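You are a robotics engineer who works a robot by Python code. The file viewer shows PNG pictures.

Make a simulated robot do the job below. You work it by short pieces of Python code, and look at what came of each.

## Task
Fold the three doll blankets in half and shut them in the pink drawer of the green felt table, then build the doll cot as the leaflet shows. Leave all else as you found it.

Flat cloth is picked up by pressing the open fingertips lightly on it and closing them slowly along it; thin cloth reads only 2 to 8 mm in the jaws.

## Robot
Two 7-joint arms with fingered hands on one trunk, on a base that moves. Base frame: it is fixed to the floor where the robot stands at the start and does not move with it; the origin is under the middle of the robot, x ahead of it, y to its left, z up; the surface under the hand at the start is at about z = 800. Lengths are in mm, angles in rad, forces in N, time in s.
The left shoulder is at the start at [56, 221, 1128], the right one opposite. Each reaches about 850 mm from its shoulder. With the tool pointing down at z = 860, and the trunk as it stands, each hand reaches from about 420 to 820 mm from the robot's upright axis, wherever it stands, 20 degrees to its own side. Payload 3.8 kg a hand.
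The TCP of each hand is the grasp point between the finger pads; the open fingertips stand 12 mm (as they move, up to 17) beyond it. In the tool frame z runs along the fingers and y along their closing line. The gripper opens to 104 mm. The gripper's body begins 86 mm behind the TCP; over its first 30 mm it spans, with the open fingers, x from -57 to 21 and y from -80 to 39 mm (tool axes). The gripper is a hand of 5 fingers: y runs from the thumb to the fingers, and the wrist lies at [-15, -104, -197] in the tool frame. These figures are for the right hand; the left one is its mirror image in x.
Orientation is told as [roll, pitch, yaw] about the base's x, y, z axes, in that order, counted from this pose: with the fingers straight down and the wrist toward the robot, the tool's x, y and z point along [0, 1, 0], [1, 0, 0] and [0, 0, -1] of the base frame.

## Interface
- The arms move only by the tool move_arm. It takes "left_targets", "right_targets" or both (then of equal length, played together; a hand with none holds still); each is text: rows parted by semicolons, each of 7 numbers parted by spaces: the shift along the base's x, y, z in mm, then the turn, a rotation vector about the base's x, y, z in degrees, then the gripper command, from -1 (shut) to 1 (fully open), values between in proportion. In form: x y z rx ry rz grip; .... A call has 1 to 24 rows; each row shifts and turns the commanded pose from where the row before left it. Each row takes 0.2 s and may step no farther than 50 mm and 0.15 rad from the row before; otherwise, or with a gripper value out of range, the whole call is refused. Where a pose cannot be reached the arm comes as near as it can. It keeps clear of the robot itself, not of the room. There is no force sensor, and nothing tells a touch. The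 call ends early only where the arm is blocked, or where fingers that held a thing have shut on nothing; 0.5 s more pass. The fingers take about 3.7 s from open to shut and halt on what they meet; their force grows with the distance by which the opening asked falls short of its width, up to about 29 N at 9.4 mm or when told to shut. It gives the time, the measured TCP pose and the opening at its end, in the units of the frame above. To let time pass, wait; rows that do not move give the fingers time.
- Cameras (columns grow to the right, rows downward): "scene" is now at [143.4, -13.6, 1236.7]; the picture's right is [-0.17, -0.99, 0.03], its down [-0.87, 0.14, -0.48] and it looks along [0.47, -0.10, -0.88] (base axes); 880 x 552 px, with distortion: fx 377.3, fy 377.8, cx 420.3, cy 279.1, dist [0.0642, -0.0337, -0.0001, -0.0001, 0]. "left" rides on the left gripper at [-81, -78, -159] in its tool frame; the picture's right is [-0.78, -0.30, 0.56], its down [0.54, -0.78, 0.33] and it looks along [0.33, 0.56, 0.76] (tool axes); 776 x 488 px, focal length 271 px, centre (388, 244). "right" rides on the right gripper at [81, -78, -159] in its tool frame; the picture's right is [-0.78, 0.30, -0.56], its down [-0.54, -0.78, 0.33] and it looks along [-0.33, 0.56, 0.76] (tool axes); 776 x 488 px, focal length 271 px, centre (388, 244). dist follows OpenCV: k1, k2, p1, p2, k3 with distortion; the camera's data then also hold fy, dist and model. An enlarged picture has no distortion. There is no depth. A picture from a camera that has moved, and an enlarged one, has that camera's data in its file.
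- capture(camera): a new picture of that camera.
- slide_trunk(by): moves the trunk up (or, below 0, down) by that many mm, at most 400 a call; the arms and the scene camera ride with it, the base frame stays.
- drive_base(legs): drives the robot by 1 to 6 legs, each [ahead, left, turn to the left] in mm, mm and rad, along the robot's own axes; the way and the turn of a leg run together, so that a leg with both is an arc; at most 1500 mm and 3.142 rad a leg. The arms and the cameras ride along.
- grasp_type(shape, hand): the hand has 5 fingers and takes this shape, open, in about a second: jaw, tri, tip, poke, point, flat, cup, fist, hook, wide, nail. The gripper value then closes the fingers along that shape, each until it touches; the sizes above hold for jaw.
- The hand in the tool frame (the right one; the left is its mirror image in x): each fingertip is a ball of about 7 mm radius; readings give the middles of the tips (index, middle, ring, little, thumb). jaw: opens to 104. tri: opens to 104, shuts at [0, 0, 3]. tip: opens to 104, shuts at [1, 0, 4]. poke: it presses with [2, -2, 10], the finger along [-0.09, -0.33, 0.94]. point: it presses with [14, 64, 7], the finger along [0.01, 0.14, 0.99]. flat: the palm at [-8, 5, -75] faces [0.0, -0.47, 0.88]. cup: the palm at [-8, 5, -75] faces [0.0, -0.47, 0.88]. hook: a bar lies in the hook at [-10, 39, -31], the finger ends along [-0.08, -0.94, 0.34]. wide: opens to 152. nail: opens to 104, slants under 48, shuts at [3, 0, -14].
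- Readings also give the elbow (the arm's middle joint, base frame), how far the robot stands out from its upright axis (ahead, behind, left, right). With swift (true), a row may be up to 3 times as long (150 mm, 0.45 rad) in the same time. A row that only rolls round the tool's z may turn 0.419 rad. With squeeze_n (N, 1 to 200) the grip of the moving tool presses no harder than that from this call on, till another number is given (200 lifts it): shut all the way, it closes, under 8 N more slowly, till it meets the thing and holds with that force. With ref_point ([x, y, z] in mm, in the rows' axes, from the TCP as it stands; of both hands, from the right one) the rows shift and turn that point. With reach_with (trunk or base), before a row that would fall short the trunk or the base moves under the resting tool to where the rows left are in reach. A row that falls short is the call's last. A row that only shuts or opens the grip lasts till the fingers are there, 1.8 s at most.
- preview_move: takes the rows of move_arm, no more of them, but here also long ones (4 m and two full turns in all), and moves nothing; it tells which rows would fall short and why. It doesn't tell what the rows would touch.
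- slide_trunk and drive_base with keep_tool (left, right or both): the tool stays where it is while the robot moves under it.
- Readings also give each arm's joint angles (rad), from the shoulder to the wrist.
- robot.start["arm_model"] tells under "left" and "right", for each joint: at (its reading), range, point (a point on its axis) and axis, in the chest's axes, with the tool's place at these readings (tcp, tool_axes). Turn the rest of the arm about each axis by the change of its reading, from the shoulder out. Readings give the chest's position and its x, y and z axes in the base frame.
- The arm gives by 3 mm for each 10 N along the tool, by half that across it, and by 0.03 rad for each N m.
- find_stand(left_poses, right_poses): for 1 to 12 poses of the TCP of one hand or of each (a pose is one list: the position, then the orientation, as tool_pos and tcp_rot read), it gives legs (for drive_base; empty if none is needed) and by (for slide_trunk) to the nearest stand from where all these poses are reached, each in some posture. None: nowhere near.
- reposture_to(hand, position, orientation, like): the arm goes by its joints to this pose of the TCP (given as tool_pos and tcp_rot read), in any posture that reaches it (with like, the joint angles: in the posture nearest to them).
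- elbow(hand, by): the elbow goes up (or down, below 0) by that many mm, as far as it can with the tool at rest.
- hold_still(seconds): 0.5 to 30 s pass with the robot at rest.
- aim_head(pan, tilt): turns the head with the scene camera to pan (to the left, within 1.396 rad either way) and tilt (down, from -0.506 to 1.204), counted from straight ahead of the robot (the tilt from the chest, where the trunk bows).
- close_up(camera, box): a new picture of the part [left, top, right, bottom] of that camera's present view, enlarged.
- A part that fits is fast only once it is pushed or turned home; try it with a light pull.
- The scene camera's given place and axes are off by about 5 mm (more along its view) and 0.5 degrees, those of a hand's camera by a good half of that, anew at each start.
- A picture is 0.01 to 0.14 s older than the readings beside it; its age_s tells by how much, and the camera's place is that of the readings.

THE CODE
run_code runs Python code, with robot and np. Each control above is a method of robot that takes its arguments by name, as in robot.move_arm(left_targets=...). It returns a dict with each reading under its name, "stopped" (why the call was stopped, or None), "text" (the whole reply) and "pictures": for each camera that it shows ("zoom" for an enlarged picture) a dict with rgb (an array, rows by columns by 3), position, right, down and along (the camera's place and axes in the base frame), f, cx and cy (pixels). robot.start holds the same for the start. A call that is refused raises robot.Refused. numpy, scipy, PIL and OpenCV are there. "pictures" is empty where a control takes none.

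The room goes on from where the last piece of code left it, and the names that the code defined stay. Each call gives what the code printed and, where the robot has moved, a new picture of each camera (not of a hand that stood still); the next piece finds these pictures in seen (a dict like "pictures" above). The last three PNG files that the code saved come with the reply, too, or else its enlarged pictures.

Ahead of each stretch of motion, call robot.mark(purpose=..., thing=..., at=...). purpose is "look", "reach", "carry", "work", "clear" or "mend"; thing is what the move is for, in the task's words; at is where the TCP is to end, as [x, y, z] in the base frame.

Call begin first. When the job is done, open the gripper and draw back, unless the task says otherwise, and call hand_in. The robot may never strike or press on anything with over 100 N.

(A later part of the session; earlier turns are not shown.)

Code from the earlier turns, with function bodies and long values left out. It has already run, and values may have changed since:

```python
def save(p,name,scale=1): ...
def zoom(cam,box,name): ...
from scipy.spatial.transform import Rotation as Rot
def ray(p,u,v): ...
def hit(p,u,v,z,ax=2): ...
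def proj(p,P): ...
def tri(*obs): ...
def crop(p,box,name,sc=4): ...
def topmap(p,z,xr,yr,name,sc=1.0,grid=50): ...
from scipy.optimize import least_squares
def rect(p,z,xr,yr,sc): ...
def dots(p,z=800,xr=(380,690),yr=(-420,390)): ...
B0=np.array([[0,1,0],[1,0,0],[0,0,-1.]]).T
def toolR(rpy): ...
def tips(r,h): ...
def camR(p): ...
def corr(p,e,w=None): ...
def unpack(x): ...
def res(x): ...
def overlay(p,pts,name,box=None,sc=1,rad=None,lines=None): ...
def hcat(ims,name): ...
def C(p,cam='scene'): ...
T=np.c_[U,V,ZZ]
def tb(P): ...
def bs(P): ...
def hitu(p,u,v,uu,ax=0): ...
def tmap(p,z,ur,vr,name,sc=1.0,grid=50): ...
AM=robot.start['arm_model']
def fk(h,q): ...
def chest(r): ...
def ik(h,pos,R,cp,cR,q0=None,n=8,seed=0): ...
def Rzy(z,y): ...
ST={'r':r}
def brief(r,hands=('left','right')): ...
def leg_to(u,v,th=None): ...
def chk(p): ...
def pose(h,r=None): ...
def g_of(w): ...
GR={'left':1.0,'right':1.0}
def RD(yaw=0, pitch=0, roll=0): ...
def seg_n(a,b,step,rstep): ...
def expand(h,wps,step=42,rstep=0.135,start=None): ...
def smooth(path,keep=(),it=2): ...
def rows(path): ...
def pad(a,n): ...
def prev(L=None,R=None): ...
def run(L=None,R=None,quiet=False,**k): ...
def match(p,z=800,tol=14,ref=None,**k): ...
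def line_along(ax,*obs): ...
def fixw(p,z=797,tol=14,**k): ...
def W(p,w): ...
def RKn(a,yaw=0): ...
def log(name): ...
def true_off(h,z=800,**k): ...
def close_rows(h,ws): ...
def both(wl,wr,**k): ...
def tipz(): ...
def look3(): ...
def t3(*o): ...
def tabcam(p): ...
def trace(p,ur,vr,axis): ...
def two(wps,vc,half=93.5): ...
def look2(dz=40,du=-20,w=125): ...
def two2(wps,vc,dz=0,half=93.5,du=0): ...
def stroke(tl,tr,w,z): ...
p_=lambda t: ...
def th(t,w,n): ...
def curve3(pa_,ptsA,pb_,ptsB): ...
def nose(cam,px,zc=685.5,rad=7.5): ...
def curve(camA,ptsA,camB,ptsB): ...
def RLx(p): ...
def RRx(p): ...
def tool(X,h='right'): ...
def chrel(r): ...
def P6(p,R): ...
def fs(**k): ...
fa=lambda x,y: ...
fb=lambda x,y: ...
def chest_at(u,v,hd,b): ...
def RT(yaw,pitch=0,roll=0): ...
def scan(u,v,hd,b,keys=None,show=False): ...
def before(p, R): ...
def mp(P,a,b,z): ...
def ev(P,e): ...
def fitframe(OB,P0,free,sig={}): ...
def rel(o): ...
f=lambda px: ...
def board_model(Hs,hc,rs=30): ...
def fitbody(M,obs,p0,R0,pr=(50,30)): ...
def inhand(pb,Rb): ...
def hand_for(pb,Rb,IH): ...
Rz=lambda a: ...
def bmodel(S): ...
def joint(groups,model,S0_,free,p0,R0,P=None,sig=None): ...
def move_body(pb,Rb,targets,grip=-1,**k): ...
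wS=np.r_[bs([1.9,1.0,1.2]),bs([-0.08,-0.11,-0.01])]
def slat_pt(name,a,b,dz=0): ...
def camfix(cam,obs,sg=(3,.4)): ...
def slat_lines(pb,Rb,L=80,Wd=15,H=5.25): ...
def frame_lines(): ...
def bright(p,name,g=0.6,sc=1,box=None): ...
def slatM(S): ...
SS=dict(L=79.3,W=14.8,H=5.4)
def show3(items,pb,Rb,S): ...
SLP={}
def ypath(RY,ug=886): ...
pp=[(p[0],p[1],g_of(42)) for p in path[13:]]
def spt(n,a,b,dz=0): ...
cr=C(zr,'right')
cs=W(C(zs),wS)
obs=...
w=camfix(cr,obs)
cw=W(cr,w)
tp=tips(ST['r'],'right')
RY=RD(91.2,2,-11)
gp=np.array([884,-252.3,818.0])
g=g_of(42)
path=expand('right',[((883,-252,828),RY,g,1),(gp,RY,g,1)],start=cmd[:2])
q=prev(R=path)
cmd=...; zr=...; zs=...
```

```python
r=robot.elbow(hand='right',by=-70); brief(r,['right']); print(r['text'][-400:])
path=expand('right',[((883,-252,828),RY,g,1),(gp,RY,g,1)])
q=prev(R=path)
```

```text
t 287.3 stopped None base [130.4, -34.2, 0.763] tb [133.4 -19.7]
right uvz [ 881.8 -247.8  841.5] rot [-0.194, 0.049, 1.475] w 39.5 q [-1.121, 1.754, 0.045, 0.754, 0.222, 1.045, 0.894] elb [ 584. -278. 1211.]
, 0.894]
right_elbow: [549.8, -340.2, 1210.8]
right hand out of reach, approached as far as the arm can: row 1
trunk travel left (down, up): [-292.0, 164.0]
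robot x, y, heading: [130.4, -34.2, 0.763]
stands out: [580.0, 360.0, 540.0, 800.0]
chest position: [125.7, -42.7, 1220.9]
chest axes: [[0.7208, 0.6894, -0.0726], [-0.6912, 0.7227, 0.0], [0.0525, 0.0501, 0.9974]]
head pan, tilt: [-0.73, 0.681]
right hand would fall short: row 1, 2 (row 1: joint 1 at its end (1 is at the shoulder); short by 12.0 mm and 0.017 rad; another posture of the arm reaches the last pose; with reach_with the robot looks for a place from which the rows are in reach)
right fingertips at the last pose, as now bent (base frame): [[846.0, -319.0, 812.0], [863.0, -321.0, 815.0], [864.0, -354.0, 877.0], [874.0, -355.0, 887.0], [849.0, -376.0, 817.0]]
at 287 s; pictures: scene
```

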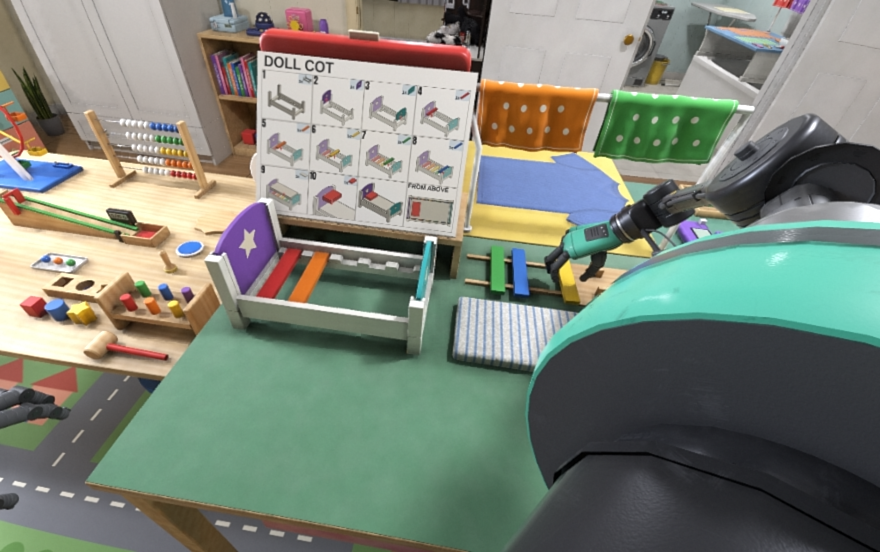

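```python
r=ST['r'];cp=tb(r['chest position']);cR=T.T@np.array(r['chest axes']).T
q0=np.array(r['right_joint angles'])
p_,R_,J_=fk('right',q0);print(cp+cR@p_,pose('right')[0])
def family(pos,R,q0,steps=60,ds=0.06):
    lo,hi=np.array(AM['right']['range']).T
    pl=cR.T@(np.array(pos)-cp);Rl=cR.T@R
    def f(q):
        p,Rq,_=fk('right',q);return np.r_[(p-pl),200*Rot.from_matrix(Rq@Rl.T).as_rotvec()]
    def jac(q): return np.array([(f(q+1e-5*e)-f(q))/1e-5 for e in np.eye(7)]).T
    def corr_(q):
        for _ in range(30):
            d=np.linalg.pinv(jac(q))@f(q);q=q-d*min(1,0.2/np.abs(d).max())
        return q
    qs=corr_(q0.copy());out=[]
    for sg in(1,-1):
        q=qs.copy();n0=sg*np.linalg.svd(jac(q))[2][-1];o=[]
        for i in range(steps):
            n=np.linalg.svd(jac(q))[2][-1];n*=np.sign(n@n0);n0=n
            q=q+ds*n
            for _ in range(3): q=q-np.linalg.pinv(jac(q))@f(q)
            o.append(q.copy())
        out=o[::-1]+[qs] if sg==1 else out+o
    for q in out[::5]:
        print(q.round(2),'marg %.2f'%np.min(np.minimum(q-lo,hi-q)),(cp+cR@fk('right',q)[2][3]).round(),'%.1f'%np.linalg.norm(f(q)))
family(*pose('right'),q0,steps=40,ds=0.1);print();family(gp,RY,q0,steps=40,ds=0.1)
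```

```text
[ 881.589 -247.986  841.75 ] [ 881.771 -247.797  841.5  ]
[-3.35  1.74  3.05  0.75 -0.72  1.12  1.21] marg -2.20 [ 553. -315. 1160.] 0.0
[-3.17  1.66  2.67  0.75 -0.49  1.07  1.14] marg -2.02 [ 560. -310. 1176.] 0.0
[-2.88  1.63  2.29  0.75 -0.38  1.06  1.1 ] marg -1.73 [ 564. -307. 1182.] 0.0
[-2.55  1.62  1.91  0.75 -0.32  1.05  1.08] marg -1.40 [ 566. -304. 1186.] 0.0
[-2.22  1.62  1.54  0.75 -0.27  1.05  1.07] marg -1.07 [ 567. -303. 1189.] 0.0
[-1.89  1.62  1.17  0.75 -0.23  1.05  1.05] marg -0.74 [ 569. -301. 1191.] 0.0
[-1.57  1.63  0.8   0.75 -0.16  1.04  1.03] marg -0.41 [ 571. -298. 1195.] 0.0
[-1.28  1.67  0.41  0.75 -0.04  1.04  0.99] marg -0.13 [ 575. -292. 1201.] 0.0
[-1.13  1.76  0.05  0.75  0.23  1.05  0.89] marg 0.02 [ 584. -277. 1210.] 0.0
[-1.18  1.89 -0.22  0.75  0.6   1.09  0.77] marg -0.02 [ 596. -252. 1218.] 0.0
[-1.3   2.02 -0.44  0.75  0.99  1.18  0.67] marg -0.15 [ 606. -222. 1215.] 0.0
[-1.46  2.15 -0.66  0.75  1.36  1.31  0.62] marg -0.30 [ 613. -193. 1201.] 0.0
[-1.64  2.26 -0.88  0.75  1.74  1.44  0.62] marg -0.48 [ 613. -170. 1177.] 0.0
[-1.83  2.34 -1.1   0.75  2.11  1.57  0.67] marg -0.68 [ 608. -157. 1146.] 0.0
[-2.03  2.39 -1.33  0.75  2.48  1.67  0.76] marg -0.87 [ 598. -156. 1114.] 0.0
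[-2.22  2.41 -1.55  0.75  2.86  1.73  0.87] marg -1.07 [ 585. -166. 1086.] 0.0
[-2.42  2.4  -1.77  0.75  3.24  1.74  1.01] marg -1.27 [ 571. -187. 1065.] 0.0

[-2.54  2.31 -1.91  0.57  3.5   1.63  1.03] marg -1.39 [ 567. -217. 1071.] 0.0
[-2.38  2.33 -1.66  0.57  3.11  1.65  0.93] marg -1.23 [ 577. -200. 1081.] 0.0
[-2.21  2.33 -1.4   0.57  2.73  1.63  0.83] marg -1.06 [ 588. -189. 1097.] 0.0
[-2.05  2.29 -1.15  0.57  2.35  1.57  0.75] marg -0.89 [ 597. -185. 1118.] 0.0
[-1.89  2.23 -0.89  0.57  1.97  1.48  0.69] marg -0.74 [ 603. -189. 1139.] 0.0
[-1.75  2.15 -0.62  0.57  1.59  1.38  0.67] marg -0.60 [ 605. -201. 1158.] 0.0
[-1.65  2.05 -0.35  0.57  1.21  1.28  0.68] marg -0.50 [ 603. -219. 1172.] 0.0
[-1.6   1.94 -0.05  0.57  0.85  1.2   0.74] marg -0.45 [ 598. -238. 1178.] 0.0
[-1.63  1.85  0.3   0.57  0.51  1.14  0.81] marg -0.48 [ 592. -255. 1178.] 0.0
[-1.78  1.78  0.68  0.57  0.24  1.12  0.88] marg -0.63 [ 585. -268. 1174.] 0.0
[-2.    1.75  1.07  0.57  0.03  1.11  0.93] marg -0.85 [ 580. -276. 1169.] 0.0
[-2.25  1.73  1.46  0.57 -0.13  1.12  0.97] marg -1.10 [ 576. -282. 1164.] 0.0
[-2.51  1.74  1.86  0.57 -0.29  1.12  1.02] marg -1.36 [ 572. -286. 1158.] 0.0
[-2.75  1.76  2.25  0.57 -0.47  1.14  1.06] marg -1.60 [ 568. -290. 1150.] 0.0
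[-2.94  1.81  2.65  0.57 -0.7   1.17  1.11] marg -1.79 [ 562. -293. 1139.] 0.0
[-3.04  1.89  3.02  0.57 -1.    1.23  1.17] marg -1.89 [ 557. -293. 1124.] 0.0
[-3.03  1.99  3.34  0.57 -1.35  1.31  1.2 ] marg -1.88 [ 552. -287. 1105.] 0.0
at 287 s; pictures: none, as the robot has not moved
```

```python
def best_in_branch(pos,R,q0,steps=25,ds=0.1):
    lo,hi=np.array(AM['right']['range']).T
    pl=cR.T@(np.array(pos)-cp);Rl=cR.T@R
    def f(q):
        p,Rq,_=fk('right',q);return np.r_[(p-pl),200*Rot.from_matrix(Rq@Rl.T).as_rotvec()]
    def jac(q): return np.array([(f(q+1e-5*e)-f(q))/1e-5 for e in np.eye(7)]).T
    q=q0.copy()
    for _ in range(40):
        d=np.linalg.pinv(jac(q))@f(q);q=q-d*min(1,0.15/max(1e-9,np.abs(d).max()))
    qs=q;out=[qs]
    for sg in(1,-1):
        q=qs.copy();n0=sg*np.linalg.svd(jac(q))[2][-1]
        for i in range(steps):
            n=np.linalg.svd(jac(q))[2][-1];n*=np.sign(n@n0);n0=n;q=q+ds*n
            for _ in range(3): q=q-np.linalg.pinv(jac(q))@f(q)
            out.append(q.copy())
    m=[np.min(np.minimum(q-lo,hi-q)) for q in out];i=int(np.argmax(m))
    return out[i].round(2),round(m[i],2),round(np.linalg.norm(f(out[i])),1)
for nm,pos,R in [('y near',(850,-252,818),RD(91,2,-11)),('y near',(850,-252,818),RD(91,2,-8)),('y mid',(884,-252,818),RD(91,5,-15)),('green',(886,-99,817),RD(90,0,-8)),('blue',(886,-149,817),RD(90,5,-9))]:
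    print(nm,best_in_branch(pos,R,q0))
# other branch targets
for tgt in [(881,-250,850),(875,-250,870)]:
  for like in ([0.585,1.349,-1.126,0.592,2.831,-1.112,-2.066],[0.3,1.45,-1.3,0.75,-0.3,1.05,1.0],[-0.3,1.45,-0.6,0.75,-0.3,1.05,1.0]):
    pl=cR.T@(np.array(tgt)-cp);Rl=cR.T@RY
    def f(q):
        p,Rq,_=fk('right',q);return np.r_[(p-pl),200*Rot.from_matrix(Rq@Rl.T).as_rotvec(),2*(q-like)]
    so=least_squares(f,np.array(like));qt=so.x
    P=np.array([cp+cR@fk('right',q0+(qt-q0)*t)[0] for t in np.linspace(0,1,11)])
    print(tgt,qt.round(2),np.linalg.norm(so.fun[:6]).round(1),'min',P.min(0).round(),'max',P.max(0).round())
```

```text
y near (array([-0.22,  1.62, -0.67,  0.92, -0.02,  0.94,  0.92]), np.float64(0.89), np.float64(0.0))
y near (array([-1.04,  1.7 , -0.02,  0.84,  0.17,  1.02,  0.89]), np.float64(0.12), np.float64(0.0))
y mid (array([-1.2 ,  1.8 , -0.01,  0.79,  0.41,  0.95,  0.75]), np.float64(-0.05), np.float64(0.0))
green (array([-1.31,  2.09, -0.01,  0.85,  0.65,  0.92,  0.92]), np.float64(-0.16), np.float64(0.0))
blue (array([-1.24,  1.99,  0.02,  0.87,  0.42,  0.88,  0.97]), np.float64(-0.08), np.float64(0.0))
(881, -250, 850) [ 0.54  1.53 -1.17  0.75  2.83 -1.08 -2.06] 0.0 min [ 881. -464.  835.] max [1044. -248.  958.]
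(881, -250, 850) [ 0.5   1.53 -1.13  0.75 -0.32  1.08  1.08] 0.0 min [ 879. -290.  842.] max [ 888. -248.  870.]
(881, -250, 850) [-0.06  1.51 -0.47  0.75 -0.43  1.09  1.12] 0.1 min [ 881. -274.  842.] max [ 885. -248.  864.]
(875, -250, 870) [ 0.54  1.62 -1.19  0.86  2.86 -1.05 -2.05] 0.0 min [ 875. -441.  842.] max [1048. -248.  962.]
(875, -250, 870) [ 0.46  1.62 -1.12  0.86 -0.27  1.05  1.09] 0.0 min [ 875. -272.  842.] max [ 887. -248.  877.]
(875, -250, 870) [-0.19  1.67 -0.6   0.86 -0.11  1.04  1.03] 0.0 min [ 875. -256.  842.] max [ 883. -248.  870.]
at 287 s; pictures: none, as the robot has not moved
```

```python
def rpy_of(R):  # table-frame tool matrix -> tcp_rot
    return list(Rot.from_matrix((T@R)@B0.T).as_euler('xyz'))
print(rpy_of(pose('right')[1]),ST['r']['right_tcp_rot'])
r=robot.reposture_to(hand='right',position=[float(x) for x in bs([881,-251,848])],orientation=[float(x) for x in rpy_of(RY)],like=[0.5,1.53,-1.13,0.75,-0.32,1.08,1.08]); brief(r,['right'])
path=expand('right',[((883,-252,830),RY,g,1),(gp,RY,g,1)])
q=prev(R=path)
zs=zoom('scene',[520,225,620,315],'h_s')
zr=zoom('right',[250,170,520,440],'h_r')
bright(zs,'h_s.png',0.7);bright(zr,'h_r.png',0.7)
```

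```text
[np.float64(-0.19400000000000017), np.float64(0.04899999999999993), np.float64(1.4750000000000003)] [-0.194, 0.049, 1.475]
t 290.7 stopped None base [130.4, -34.2, 0.763] tb [133.4 -19.7]
right uvz [ 881.5 -250.9  847.2] rot [-0.192, 0.037, 1.48] w 39.5 q [0.506, 1.522, -1.136, 0.735, -0.318, 1.082, 1.075] elb [ 565. -305. 1187.]
every row is in reach
right fingertips at the last pose, as now bent (base frame): [[846.0, -319.0, 812.0], [863.0, -320.0, 816.0], [864.0, -354.0, 878.0], [874.0, -355.0, 887.0], [849.0, -375.0, 817.0]]
at 291 s; pictures: scene, right, h_s.png, h_r.png
```

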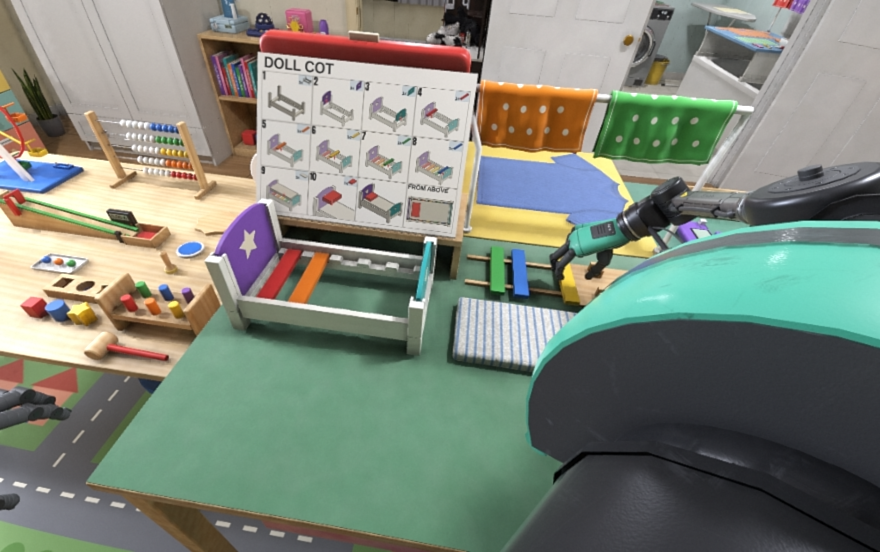

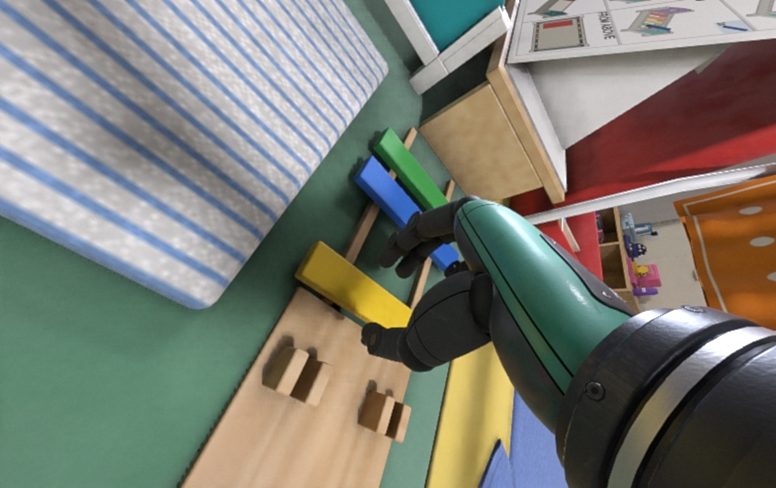

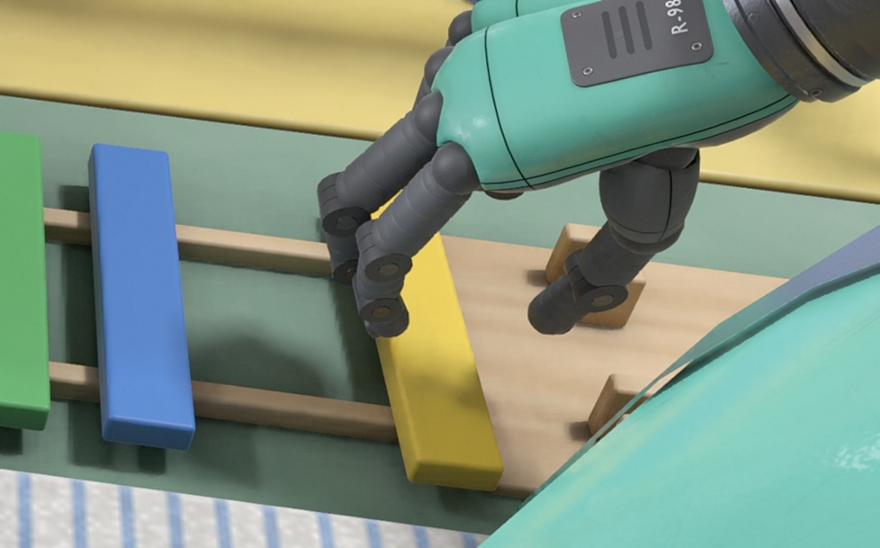

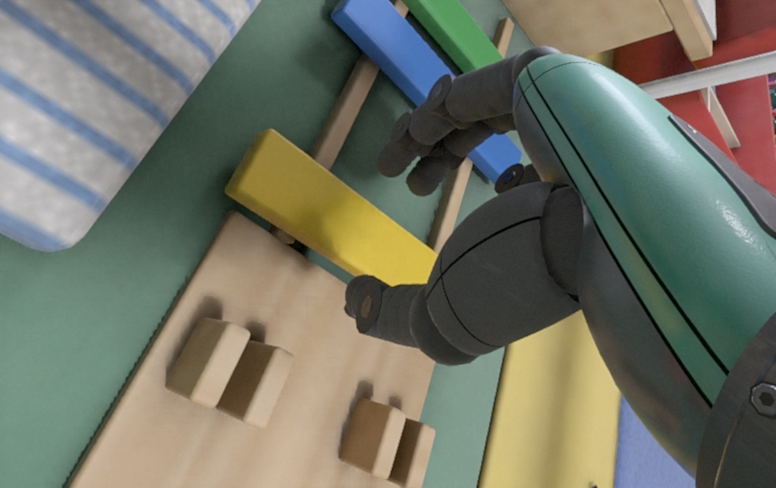

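```python
cr=C(zr,'right');cs=W(C(zs),wS)
obs=[(spt('yellow',-1,1),271,126),(spt('yellow',-1,-1),238,190),(spt('yellow',-1,-1,-10.4),222,192),(spt('blue',-1,-1),341,14),(spt('blue',-1,-1,-10.4),330,15)]
w=camfix(cr,obs);cw=W(cr,w)
for n,a,b in(('idx tip',(387,319),(393,160)),('thumb',(550,312),(364,295))):
    print(n,t3((cs,*a),(cw,*b)))
tp=tips(ST['r'],'right');print(tb(tp[0]).round(1),tb(tp[1]).round(1),tb(tp[4]).round(1))
```

```text
res 4.3 shift at TCP [ 5.1 -1.7  0.9]
idx tip (array([ 881. , -223.4,  841.8]), array([0.6, 0.6]))
thumb (array([ 890.1, -279.8,  846. ]), array([0.3, 0.3]))
[ 874.4 -223.9  840.7] [ 890.6 -223.6  844.9] [ 883.1 -279.9  845.2]
at 291 s; pictures: none, as the robot has not moved
```

```python
gp=np.array([883.5,-247.3,815.3])
path=expand('right',[((883,-247.5,830),RY,g,1),((883.5,-247.3,820),RY,g,1),(gp,RY,g,1)])
q=prev(R=path)
if 'every row is in reach' in q['text']:
    r=run(R=path); cmd=path[-1]
    if np.linalg.norm(pose('right')[0]-gp)<2:
        path=expand('right',[(gp,RY,g_of(15),1)],start=cmd[:2]); r=run(R=path,squeeze_n=8); print(r['right_fingertips'])
    zs=zoom('scene',[530,240,610,310],'h_s')
    zr=zoom('right',[280,190,500,400],'h_r')
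    bright(zs,'h_s.png',0.7);bright(zr,'h_r.png',0.7)
```

```text
every row is in reach
right fingertips at the last pose, as now bent (base frame): [[846.0, -314.0, 810.0], [863.0, -315.0, 813.0], [864.0, -349.0, 875.0], [874.0, -350.0, 884.0], [849.0, -370.0, 814.0]]
t 291.6 stopped None base [130.4, -34.2, 0.763] tb [133.4 -19.7]
right uvz [ 883.4 -247.3  815.9] rot [-0.192, 0.035, 1.48] w 39.5 q [0.525, 1.4, -1.124, 0.592, -0.356, 1.107, 1.04] elb [ 570. -288. 1157.]
  err right [-0.1 -0.   0.6] [-0.  -0.  -0.1]
t 292.7 stopped None base [130.4, -34.2, 0.763] tb [133.4 -19.7]
right uvz [ 882.8 -247.5  815.4] rot [-0.192, 0.036, 1.48] w 26.9 q [0.518, 1.407, -1.126, 0.602, -0.351, 1.101, 1.04] elb [ 569. -290. 1158.]
  err right [-0.7 -0.2  0.1] [-0.1 -0.  -0.1]
[[8.0, 19.2, 3.8], [-8.2, 21.0, 4.0], [-25.5, -7.2, -60.0], [-36.7, -8.4, -65.4], [-0.4, -20.1, 2.9]]
at 293 s; pictures: scene, right, h_s.png, h_r.png
```

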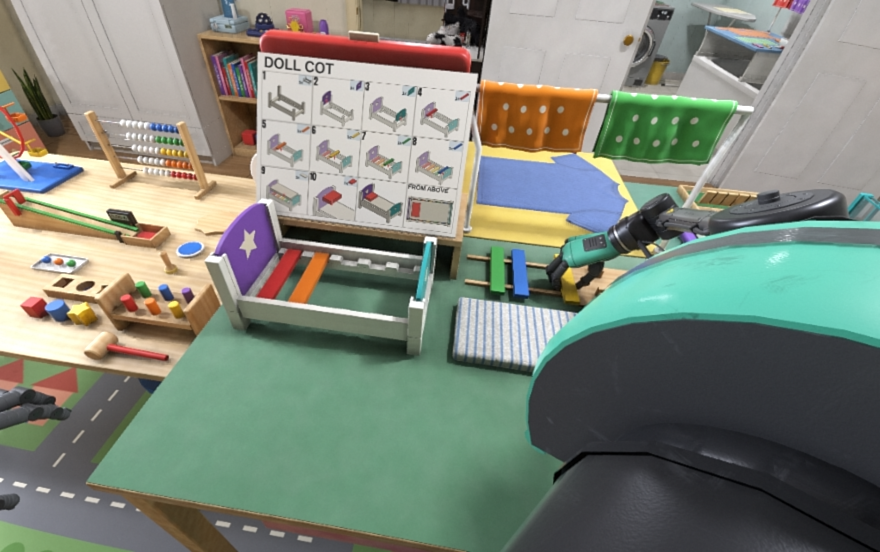

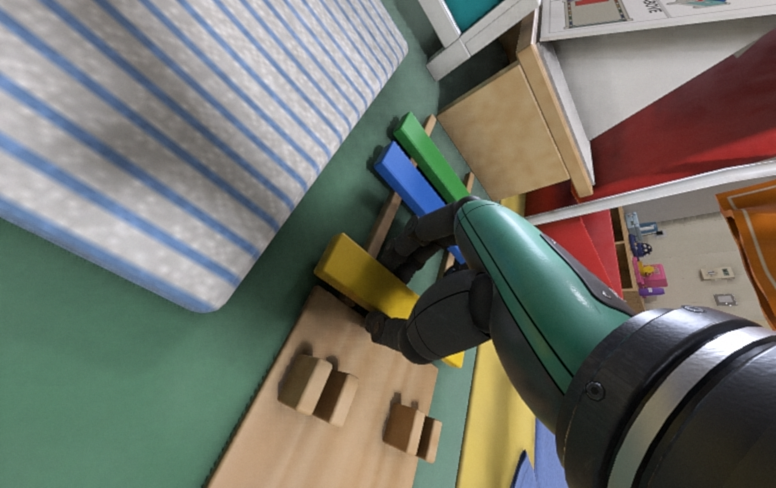

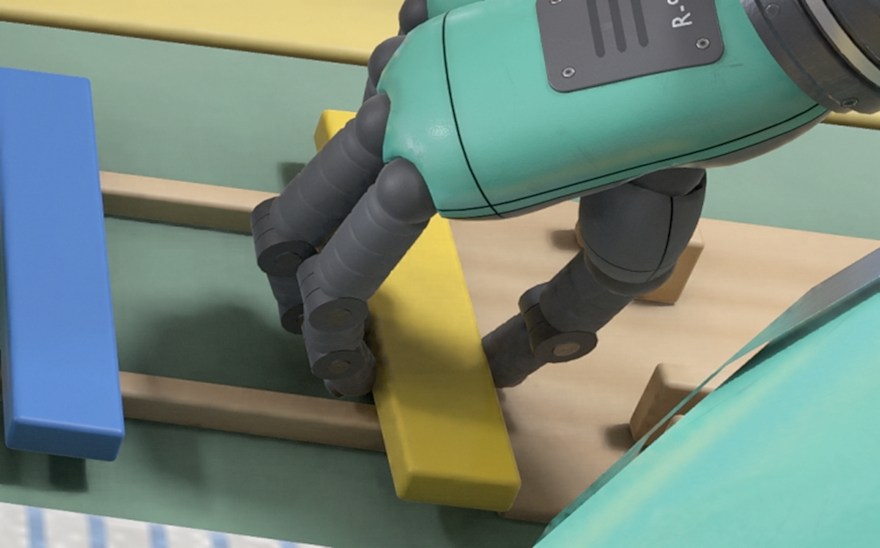

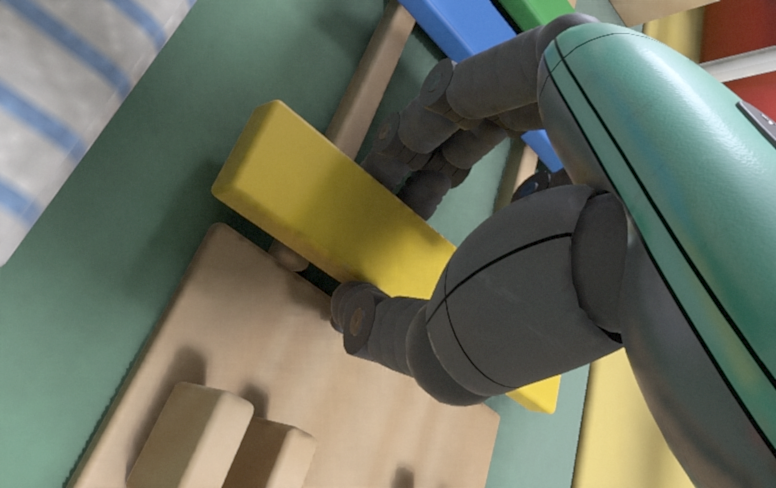

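```python
robot.mark(purpose='carry',thing='yellow slat',at=list(bs([727,220,857])))
g=GR['right']; RP=RD(91.2,-6,-11)
wps=[(gp+[0,0,11],RY,g,1),(gp+[-4,2,35],RY,g,1),((800,-185,930),RD(91,0,-11),g),((735,-70,982),RD(91,-3,-11),g),((727,80,988),RD(91,-5,-11),g),((727,180,950),RP,g),((727,218,893),RP,g)]
path=smooth(expand('right',wps,start=cmd[:2]),keep=(1,2))
for p in path: print(p[0].round())
q=prev(R=path)
if 'every row is in reach' in q['text']:
    r=run(R=path); cmd=path[-1]
    zs=zoom('scene',[265,235,385,335],'h_s')
    zr=zoom('right',[230,120,520,440],'h_r')
    bright(zs,'h_s.png',0.7);bright(zr,'h_r.png',0.7)
```

```text
[ 884. -247.  815.]
[ 884. -247.  826.]
[ 880. -245.  850.]
[ 860. -230.  870.]
[ 840. -215.  890.]
[ 820. -199.  910.]
[ 801. -180.  927.]
[ 784. -155.  943.]
[ 768. -128.  956.]
[752. -98. 968.]
[740. -67. 978.]
[734. -32. 983.]
[731.   5. 985.]
[729.  42. 986.]
[728.  78. 983.]
[727. 113. 974.]
[727. 146. 962.]
[727. 175. 944.]
[727. 198. 921.]
[727. 218. 893.]
every row is in reach
right fingertips at the last pose, as now bent (base frame): [[741.0, 158.0, 891.0], [757.0, 158.0, 894.0], [758.0, 122.0, 956.0], [767.0, 120.0, 964.0], [745.0, 118.0, 889.0]]
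t 297.0 stopped None base [130.5, -34.1, 0.763] tb [133.4 -19.6]
right uvz [726.1 218.7 892.7] rot [-0.185, -0.105, 1.478] w 26.9 q [-0.974, 2.297, 0.363, 1.627, -0.035, 0.084, 1.684] elb [ 607. -132. 1297.]
  err right [-0.9  0.7 -0.3] [ 0.   0.4 -0.2]
at 297 s; pictures: scene, right, h_s.png, h_r.png
```

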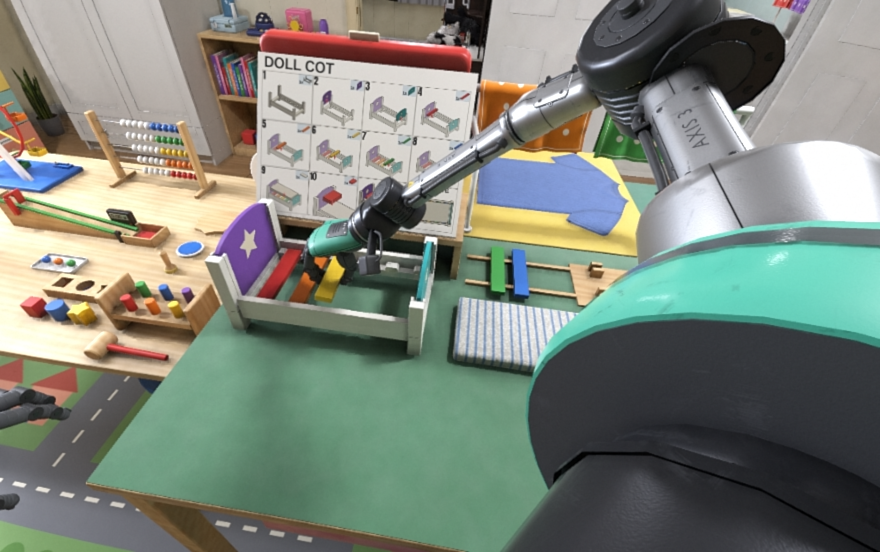

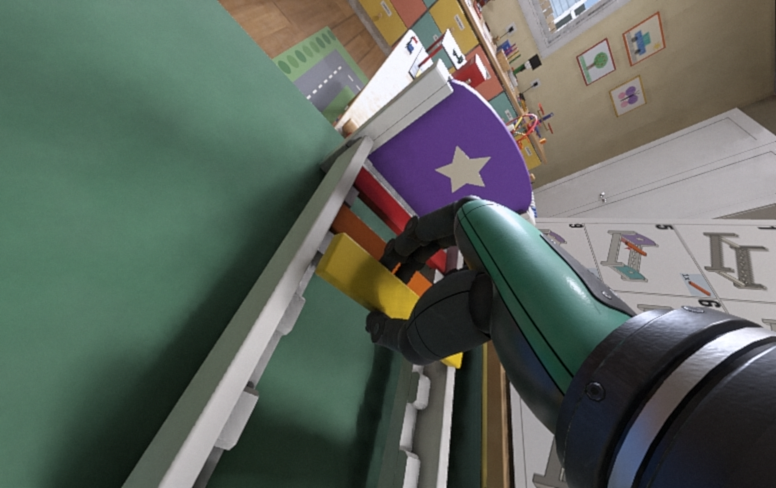

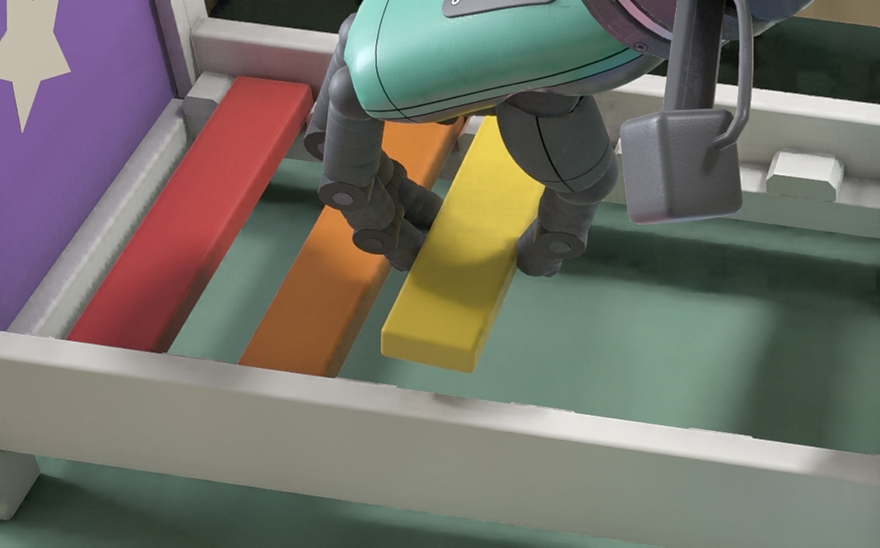

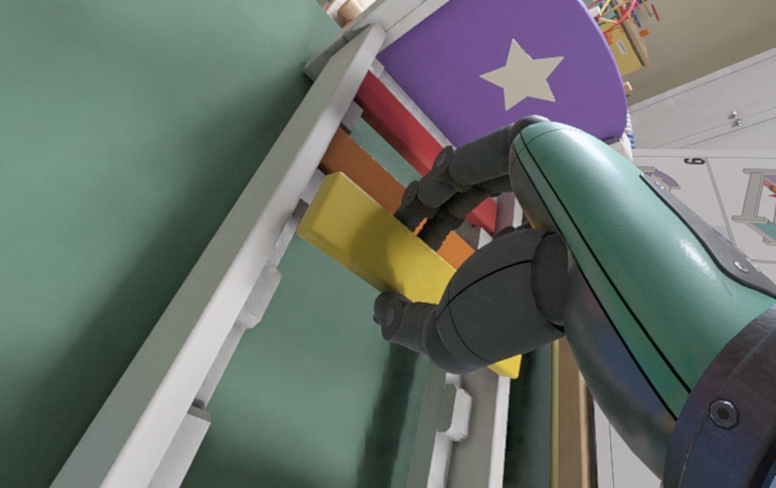

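```python
zr2=zoom('right',[260,210,390,345],'h_r2')
zr3=zoom('right',[385,330,485,440],'h_r3')
zr4=zoom('right',[310,50,480,190],'h_r4')
bright(zr2,'h_r2.png',0.8);bright(zr3,'h_r3.png',0.8);bright(zr4,'h_r4.png',0.8)
```

```text
at 297 s; pictures: h_r2.png, h_r3.png, h_r4.png
```

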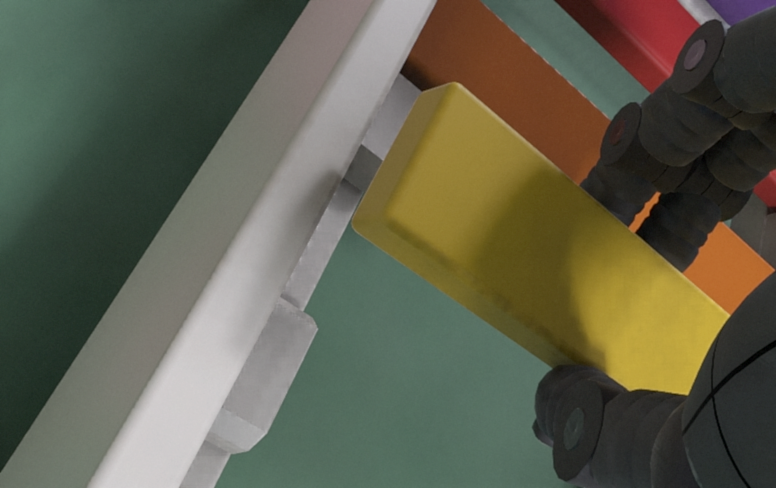

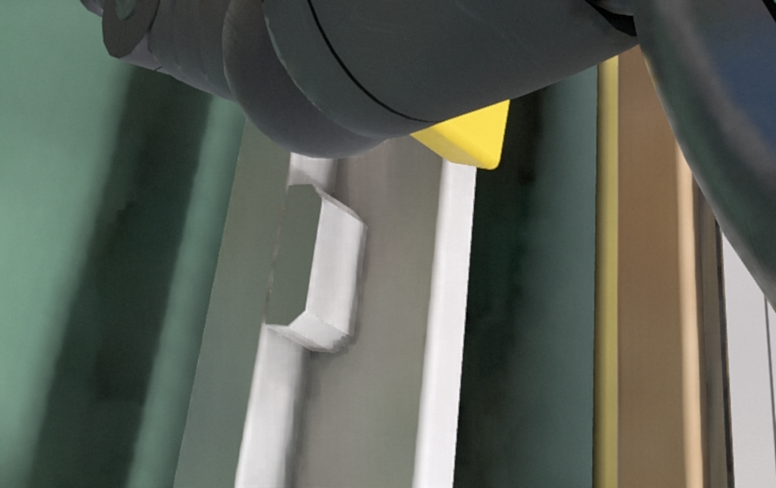

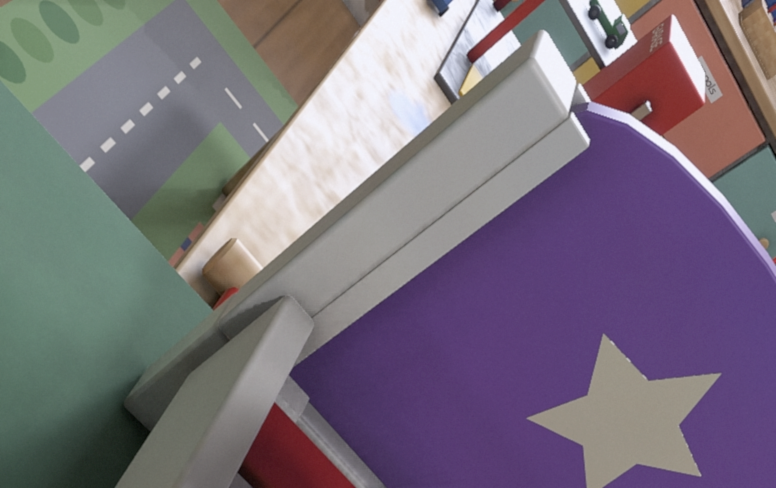

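```python
c3=C(zr3,'right')
ph,Rh=pose('right');pb0=ph+[27,0,-3];Rb0=Rot.from_euler('xy',[8,0],degrees=True).as_matrix()
gS=[(W(C(zs),wS),[('-Do,Lh-pw,0',8,524),('68,-90+10.25,58.1',775,169),('68,-90-10.25,58.1',829,179),('68,-90-13.25,48.3',835,202)],[('nlt',381,329),('nlb',379,355),('nrt',477,346),('nrb',472,375)])]
gR=[(C(zr2,'right'),[('-66,-30+10.25,58.1',318,328),('-66,-30-10.25,58.1',263,440)],[('nlt',457,80),('nlb',421,91),('nrb',349,226),('nrt',383,216)]),
    (c3,[('68,-30+13.25,48.3',288,186),('68,-30-13.25,48.3',264,324),('68,-30-10.25,58.1',305,312),('68,-30+10.25,58.1',321,198)],[('frt',498,171),('frb',450,162)]),
    (C(zr4,'right'),[('-Do,Lh+pw,zt',542,27),('-Dc,Lh-pw,zt',591,143),('-Do,Lh-pw,0',122,405)],[])]
pbR,RbR,ws,S=joint([gS,gR],slatM,SS,[],pb0,Rb0,sig=[0.3,1])
show3([(W(c3,ws[1]),1),(W(C(zr2,'right'),ws[1]),1),(W(W(C(zs),wS),ws[0]),1)],pbR,RbR,S)
```

```text
fr [2.6 3.7 1.1 1.7] body [0.9 1.4 4.6 1.4]
  fr [5.6 7.8] body [2.5 1.2 1.1 3.7]
  fr [0.5 0.5 2.4 2.6] body [0.9 1.2]
  fr [2.8 3.3 0.2] body []
  cam [ 0.5  0.3 -0.9] [ 0.06  0.04 -0.16]
  cam [-1.5  2.2  0.9] [0.1  0.01 0.21]
pose [751.  223.1 891.7] [7.68 2.14 1.86] {}
at 297 s; pictures: o1.png, o2.png, o3.png
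```

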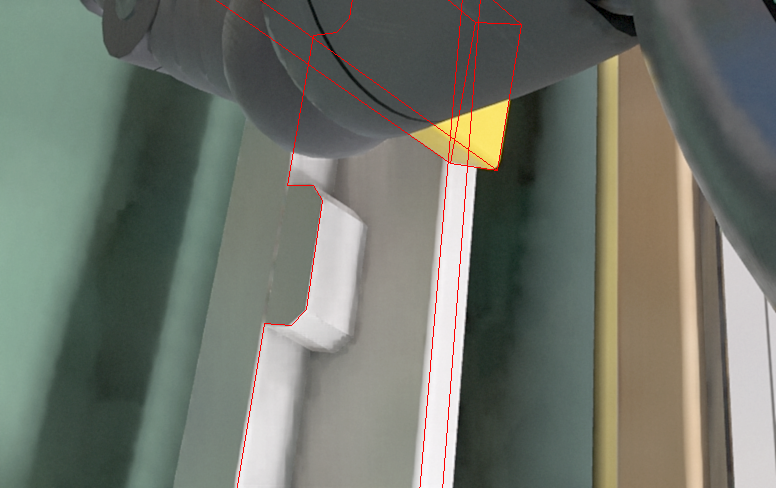

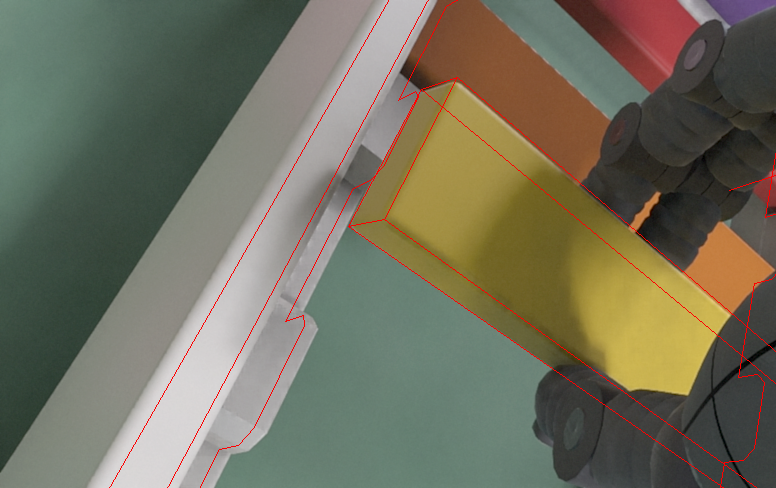

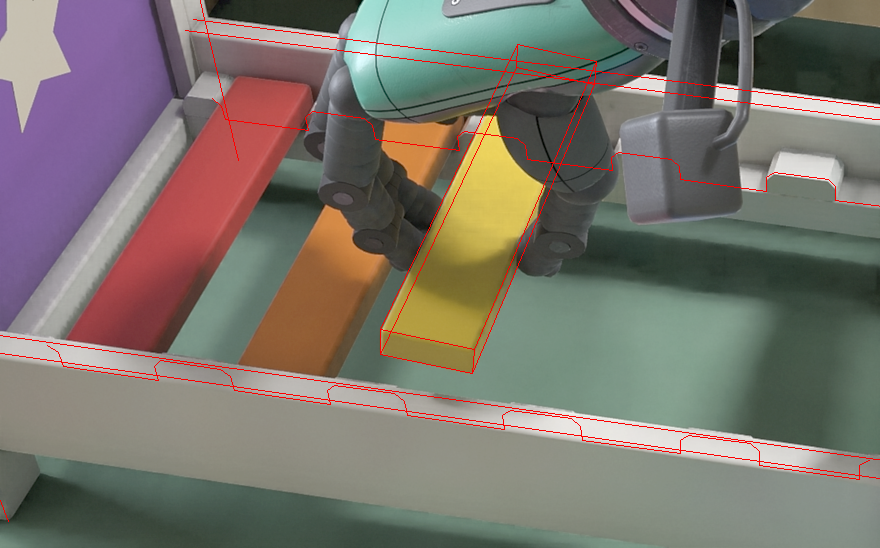

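```python
Rt=Rot.from_euler('xy',[7.7,0],degrees=True).as_matrix()
path=move_body(pbR,RbR,[((753.8,220.6,886),Rt,1),((753.8,220.6,874),Rt,1),((753.8,220.6,865),Rt,1),((753.8,220.6,859),Rt,1),((753.8,220.6,855.5),Rt,1)],grip=GR['right'])
path=[(cmd[0],cmd[1],GR['right'])]+path[1:]
for p in path: print(p[0].round(1))
r=run(R=path); cmd=path[-1]
zs=zoom('scene',[275,240,385,330],'h_s')
zr=zoom('right',[260,170,520,440],'h_r')
bright(zs,'h_s.png',0.8);bright(zr,'h_r.png',0.7)
```

```text
[727. 218. 893.]
[728.8 217.  886.1]
[728.8 217.  874.1]
[728.8 217.  865.1]
[728.8 217.  859.1]
[728.8 217.  855.6]
t 298.3 stopped None base [130.4, -34.2, 0.763] tb [133.4 -19.7]
right uvz [729.  217.1 856.7] rot [-0.226, -0.112, 1.451] w 27.3 q [-1.126, 2.265, 0.468, 1.599, -0.061, -0.019, 1.639] elb [ 614. -132. 1267.]
  err right [0.2 0.1 1.1] [ 0.3 -0.2  0.1]
at 298 s; pictures: scene, right, h_s.png, h_r.png
```

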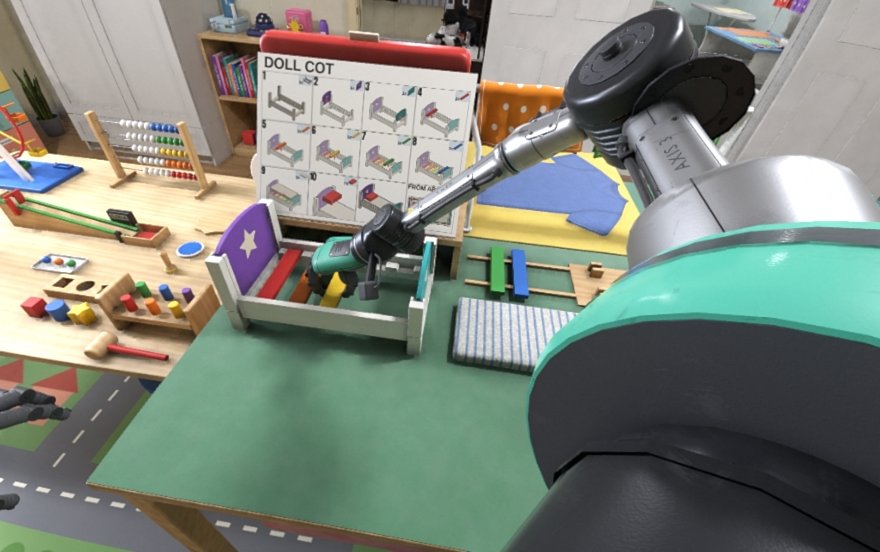

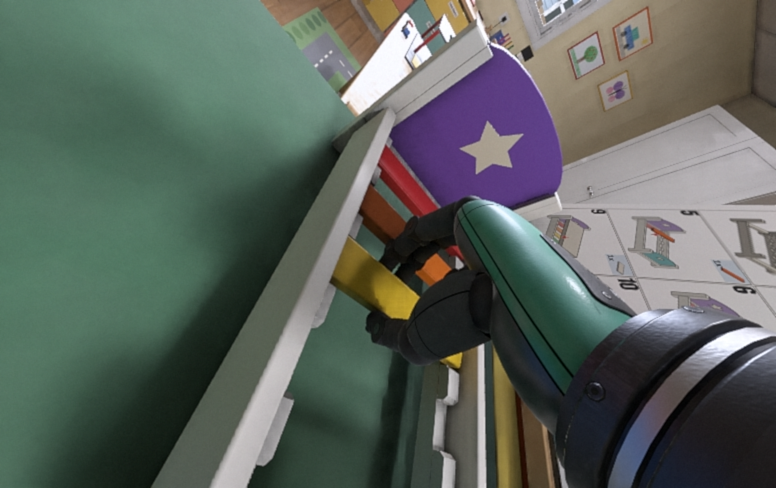

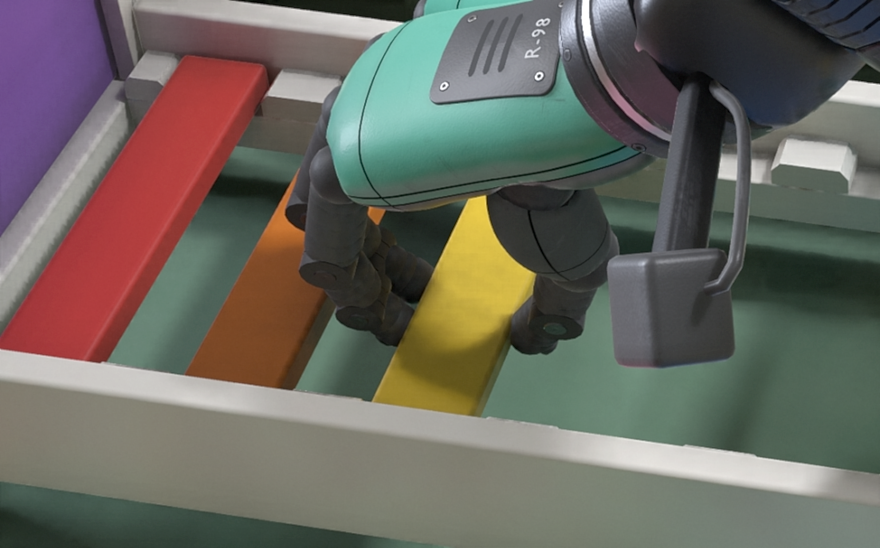

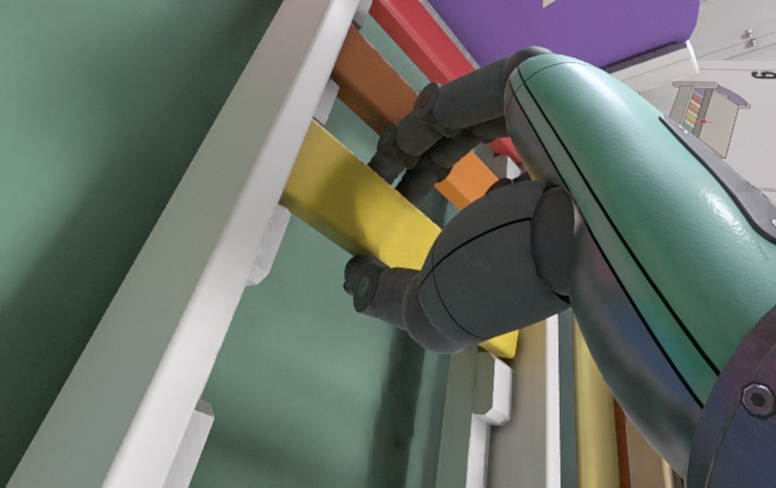

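```python
robot.mark(purpose='clear',thing='yellow slat',at=list(bs([729,205,900])))
g=g_of(35);p0=cmd[0]
RG=RD(90,-1,-9)
path=expand('right',[(None,None,g,1),(p0+[0,-1,14],cmd[1],g,1),(p0+[0,-6,46],cmd[1],g,1)],start=cmd[:2])
r=run(R=path); cmd=path[-1]
zs=zoom('scene',[275,240,385,330],'h_s')
zr=zoom('right',[260,170,520,440],'h_r')
bright(zs,'h_s.png',0.8);bright(zr,'h_r.png',0.7)
wps=[((732,160,960),RD(90,-5,-11),g),((742,60,985),RD(90,-4,-10),g),((780,-55,965),RD(90,-2,-9),g),((840,-97,905),RG,g),((880,-97,842),RG,g)]
path=smooth(expand('right',wps,start=cmd[:2]))
full=path+expand('right',[((885,-97,816),RG,g,1)],start=path[-1][:2])[1:]
for p in path: print(p[0].round())
q=prev(R=full)
```

```text
t 300.0 stopped None base [130.4, -34.2, 0.763] tb [133.4 -19.7]
right uvz [727.8 210.9 902.5] rot [-0.227, -0.115, 1.452] w 33.9 q [-0.909, 2.288, 0.311, 1.689, -0.009, 0.01, 1.66] elb [ 604. -140. 1306.]
  err right [-1.  -0.1  0.9] [ 0.5 -0.3  0.1]
[729. 211. 902.]
[731. 185. 929.]
[733. 157. 952.]
[735. 126. 967.]
[739.  93. 976.]
[745.  58. 979.]
[755.  21. 977.]
[768. -15. 971.]
[783. -46. 960.]
[800. -67. 944.]
[820. -82. 924.]
[840. -92. 901.]
[860. -96. 873.]
[880. -97. 842.]
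every row is in reach
right fingertips at the last pose, as now bent (base frame): [[863.0, -168.0, 812.0], [881.0, -170.0, 815.0], [884.0, -203.0, 876.0], [895.0, -205.0, 884.0], [868.0, -218.0, 813.0]]
at 300 s; pictures: scene, right, h_s.png, h_r.png
```

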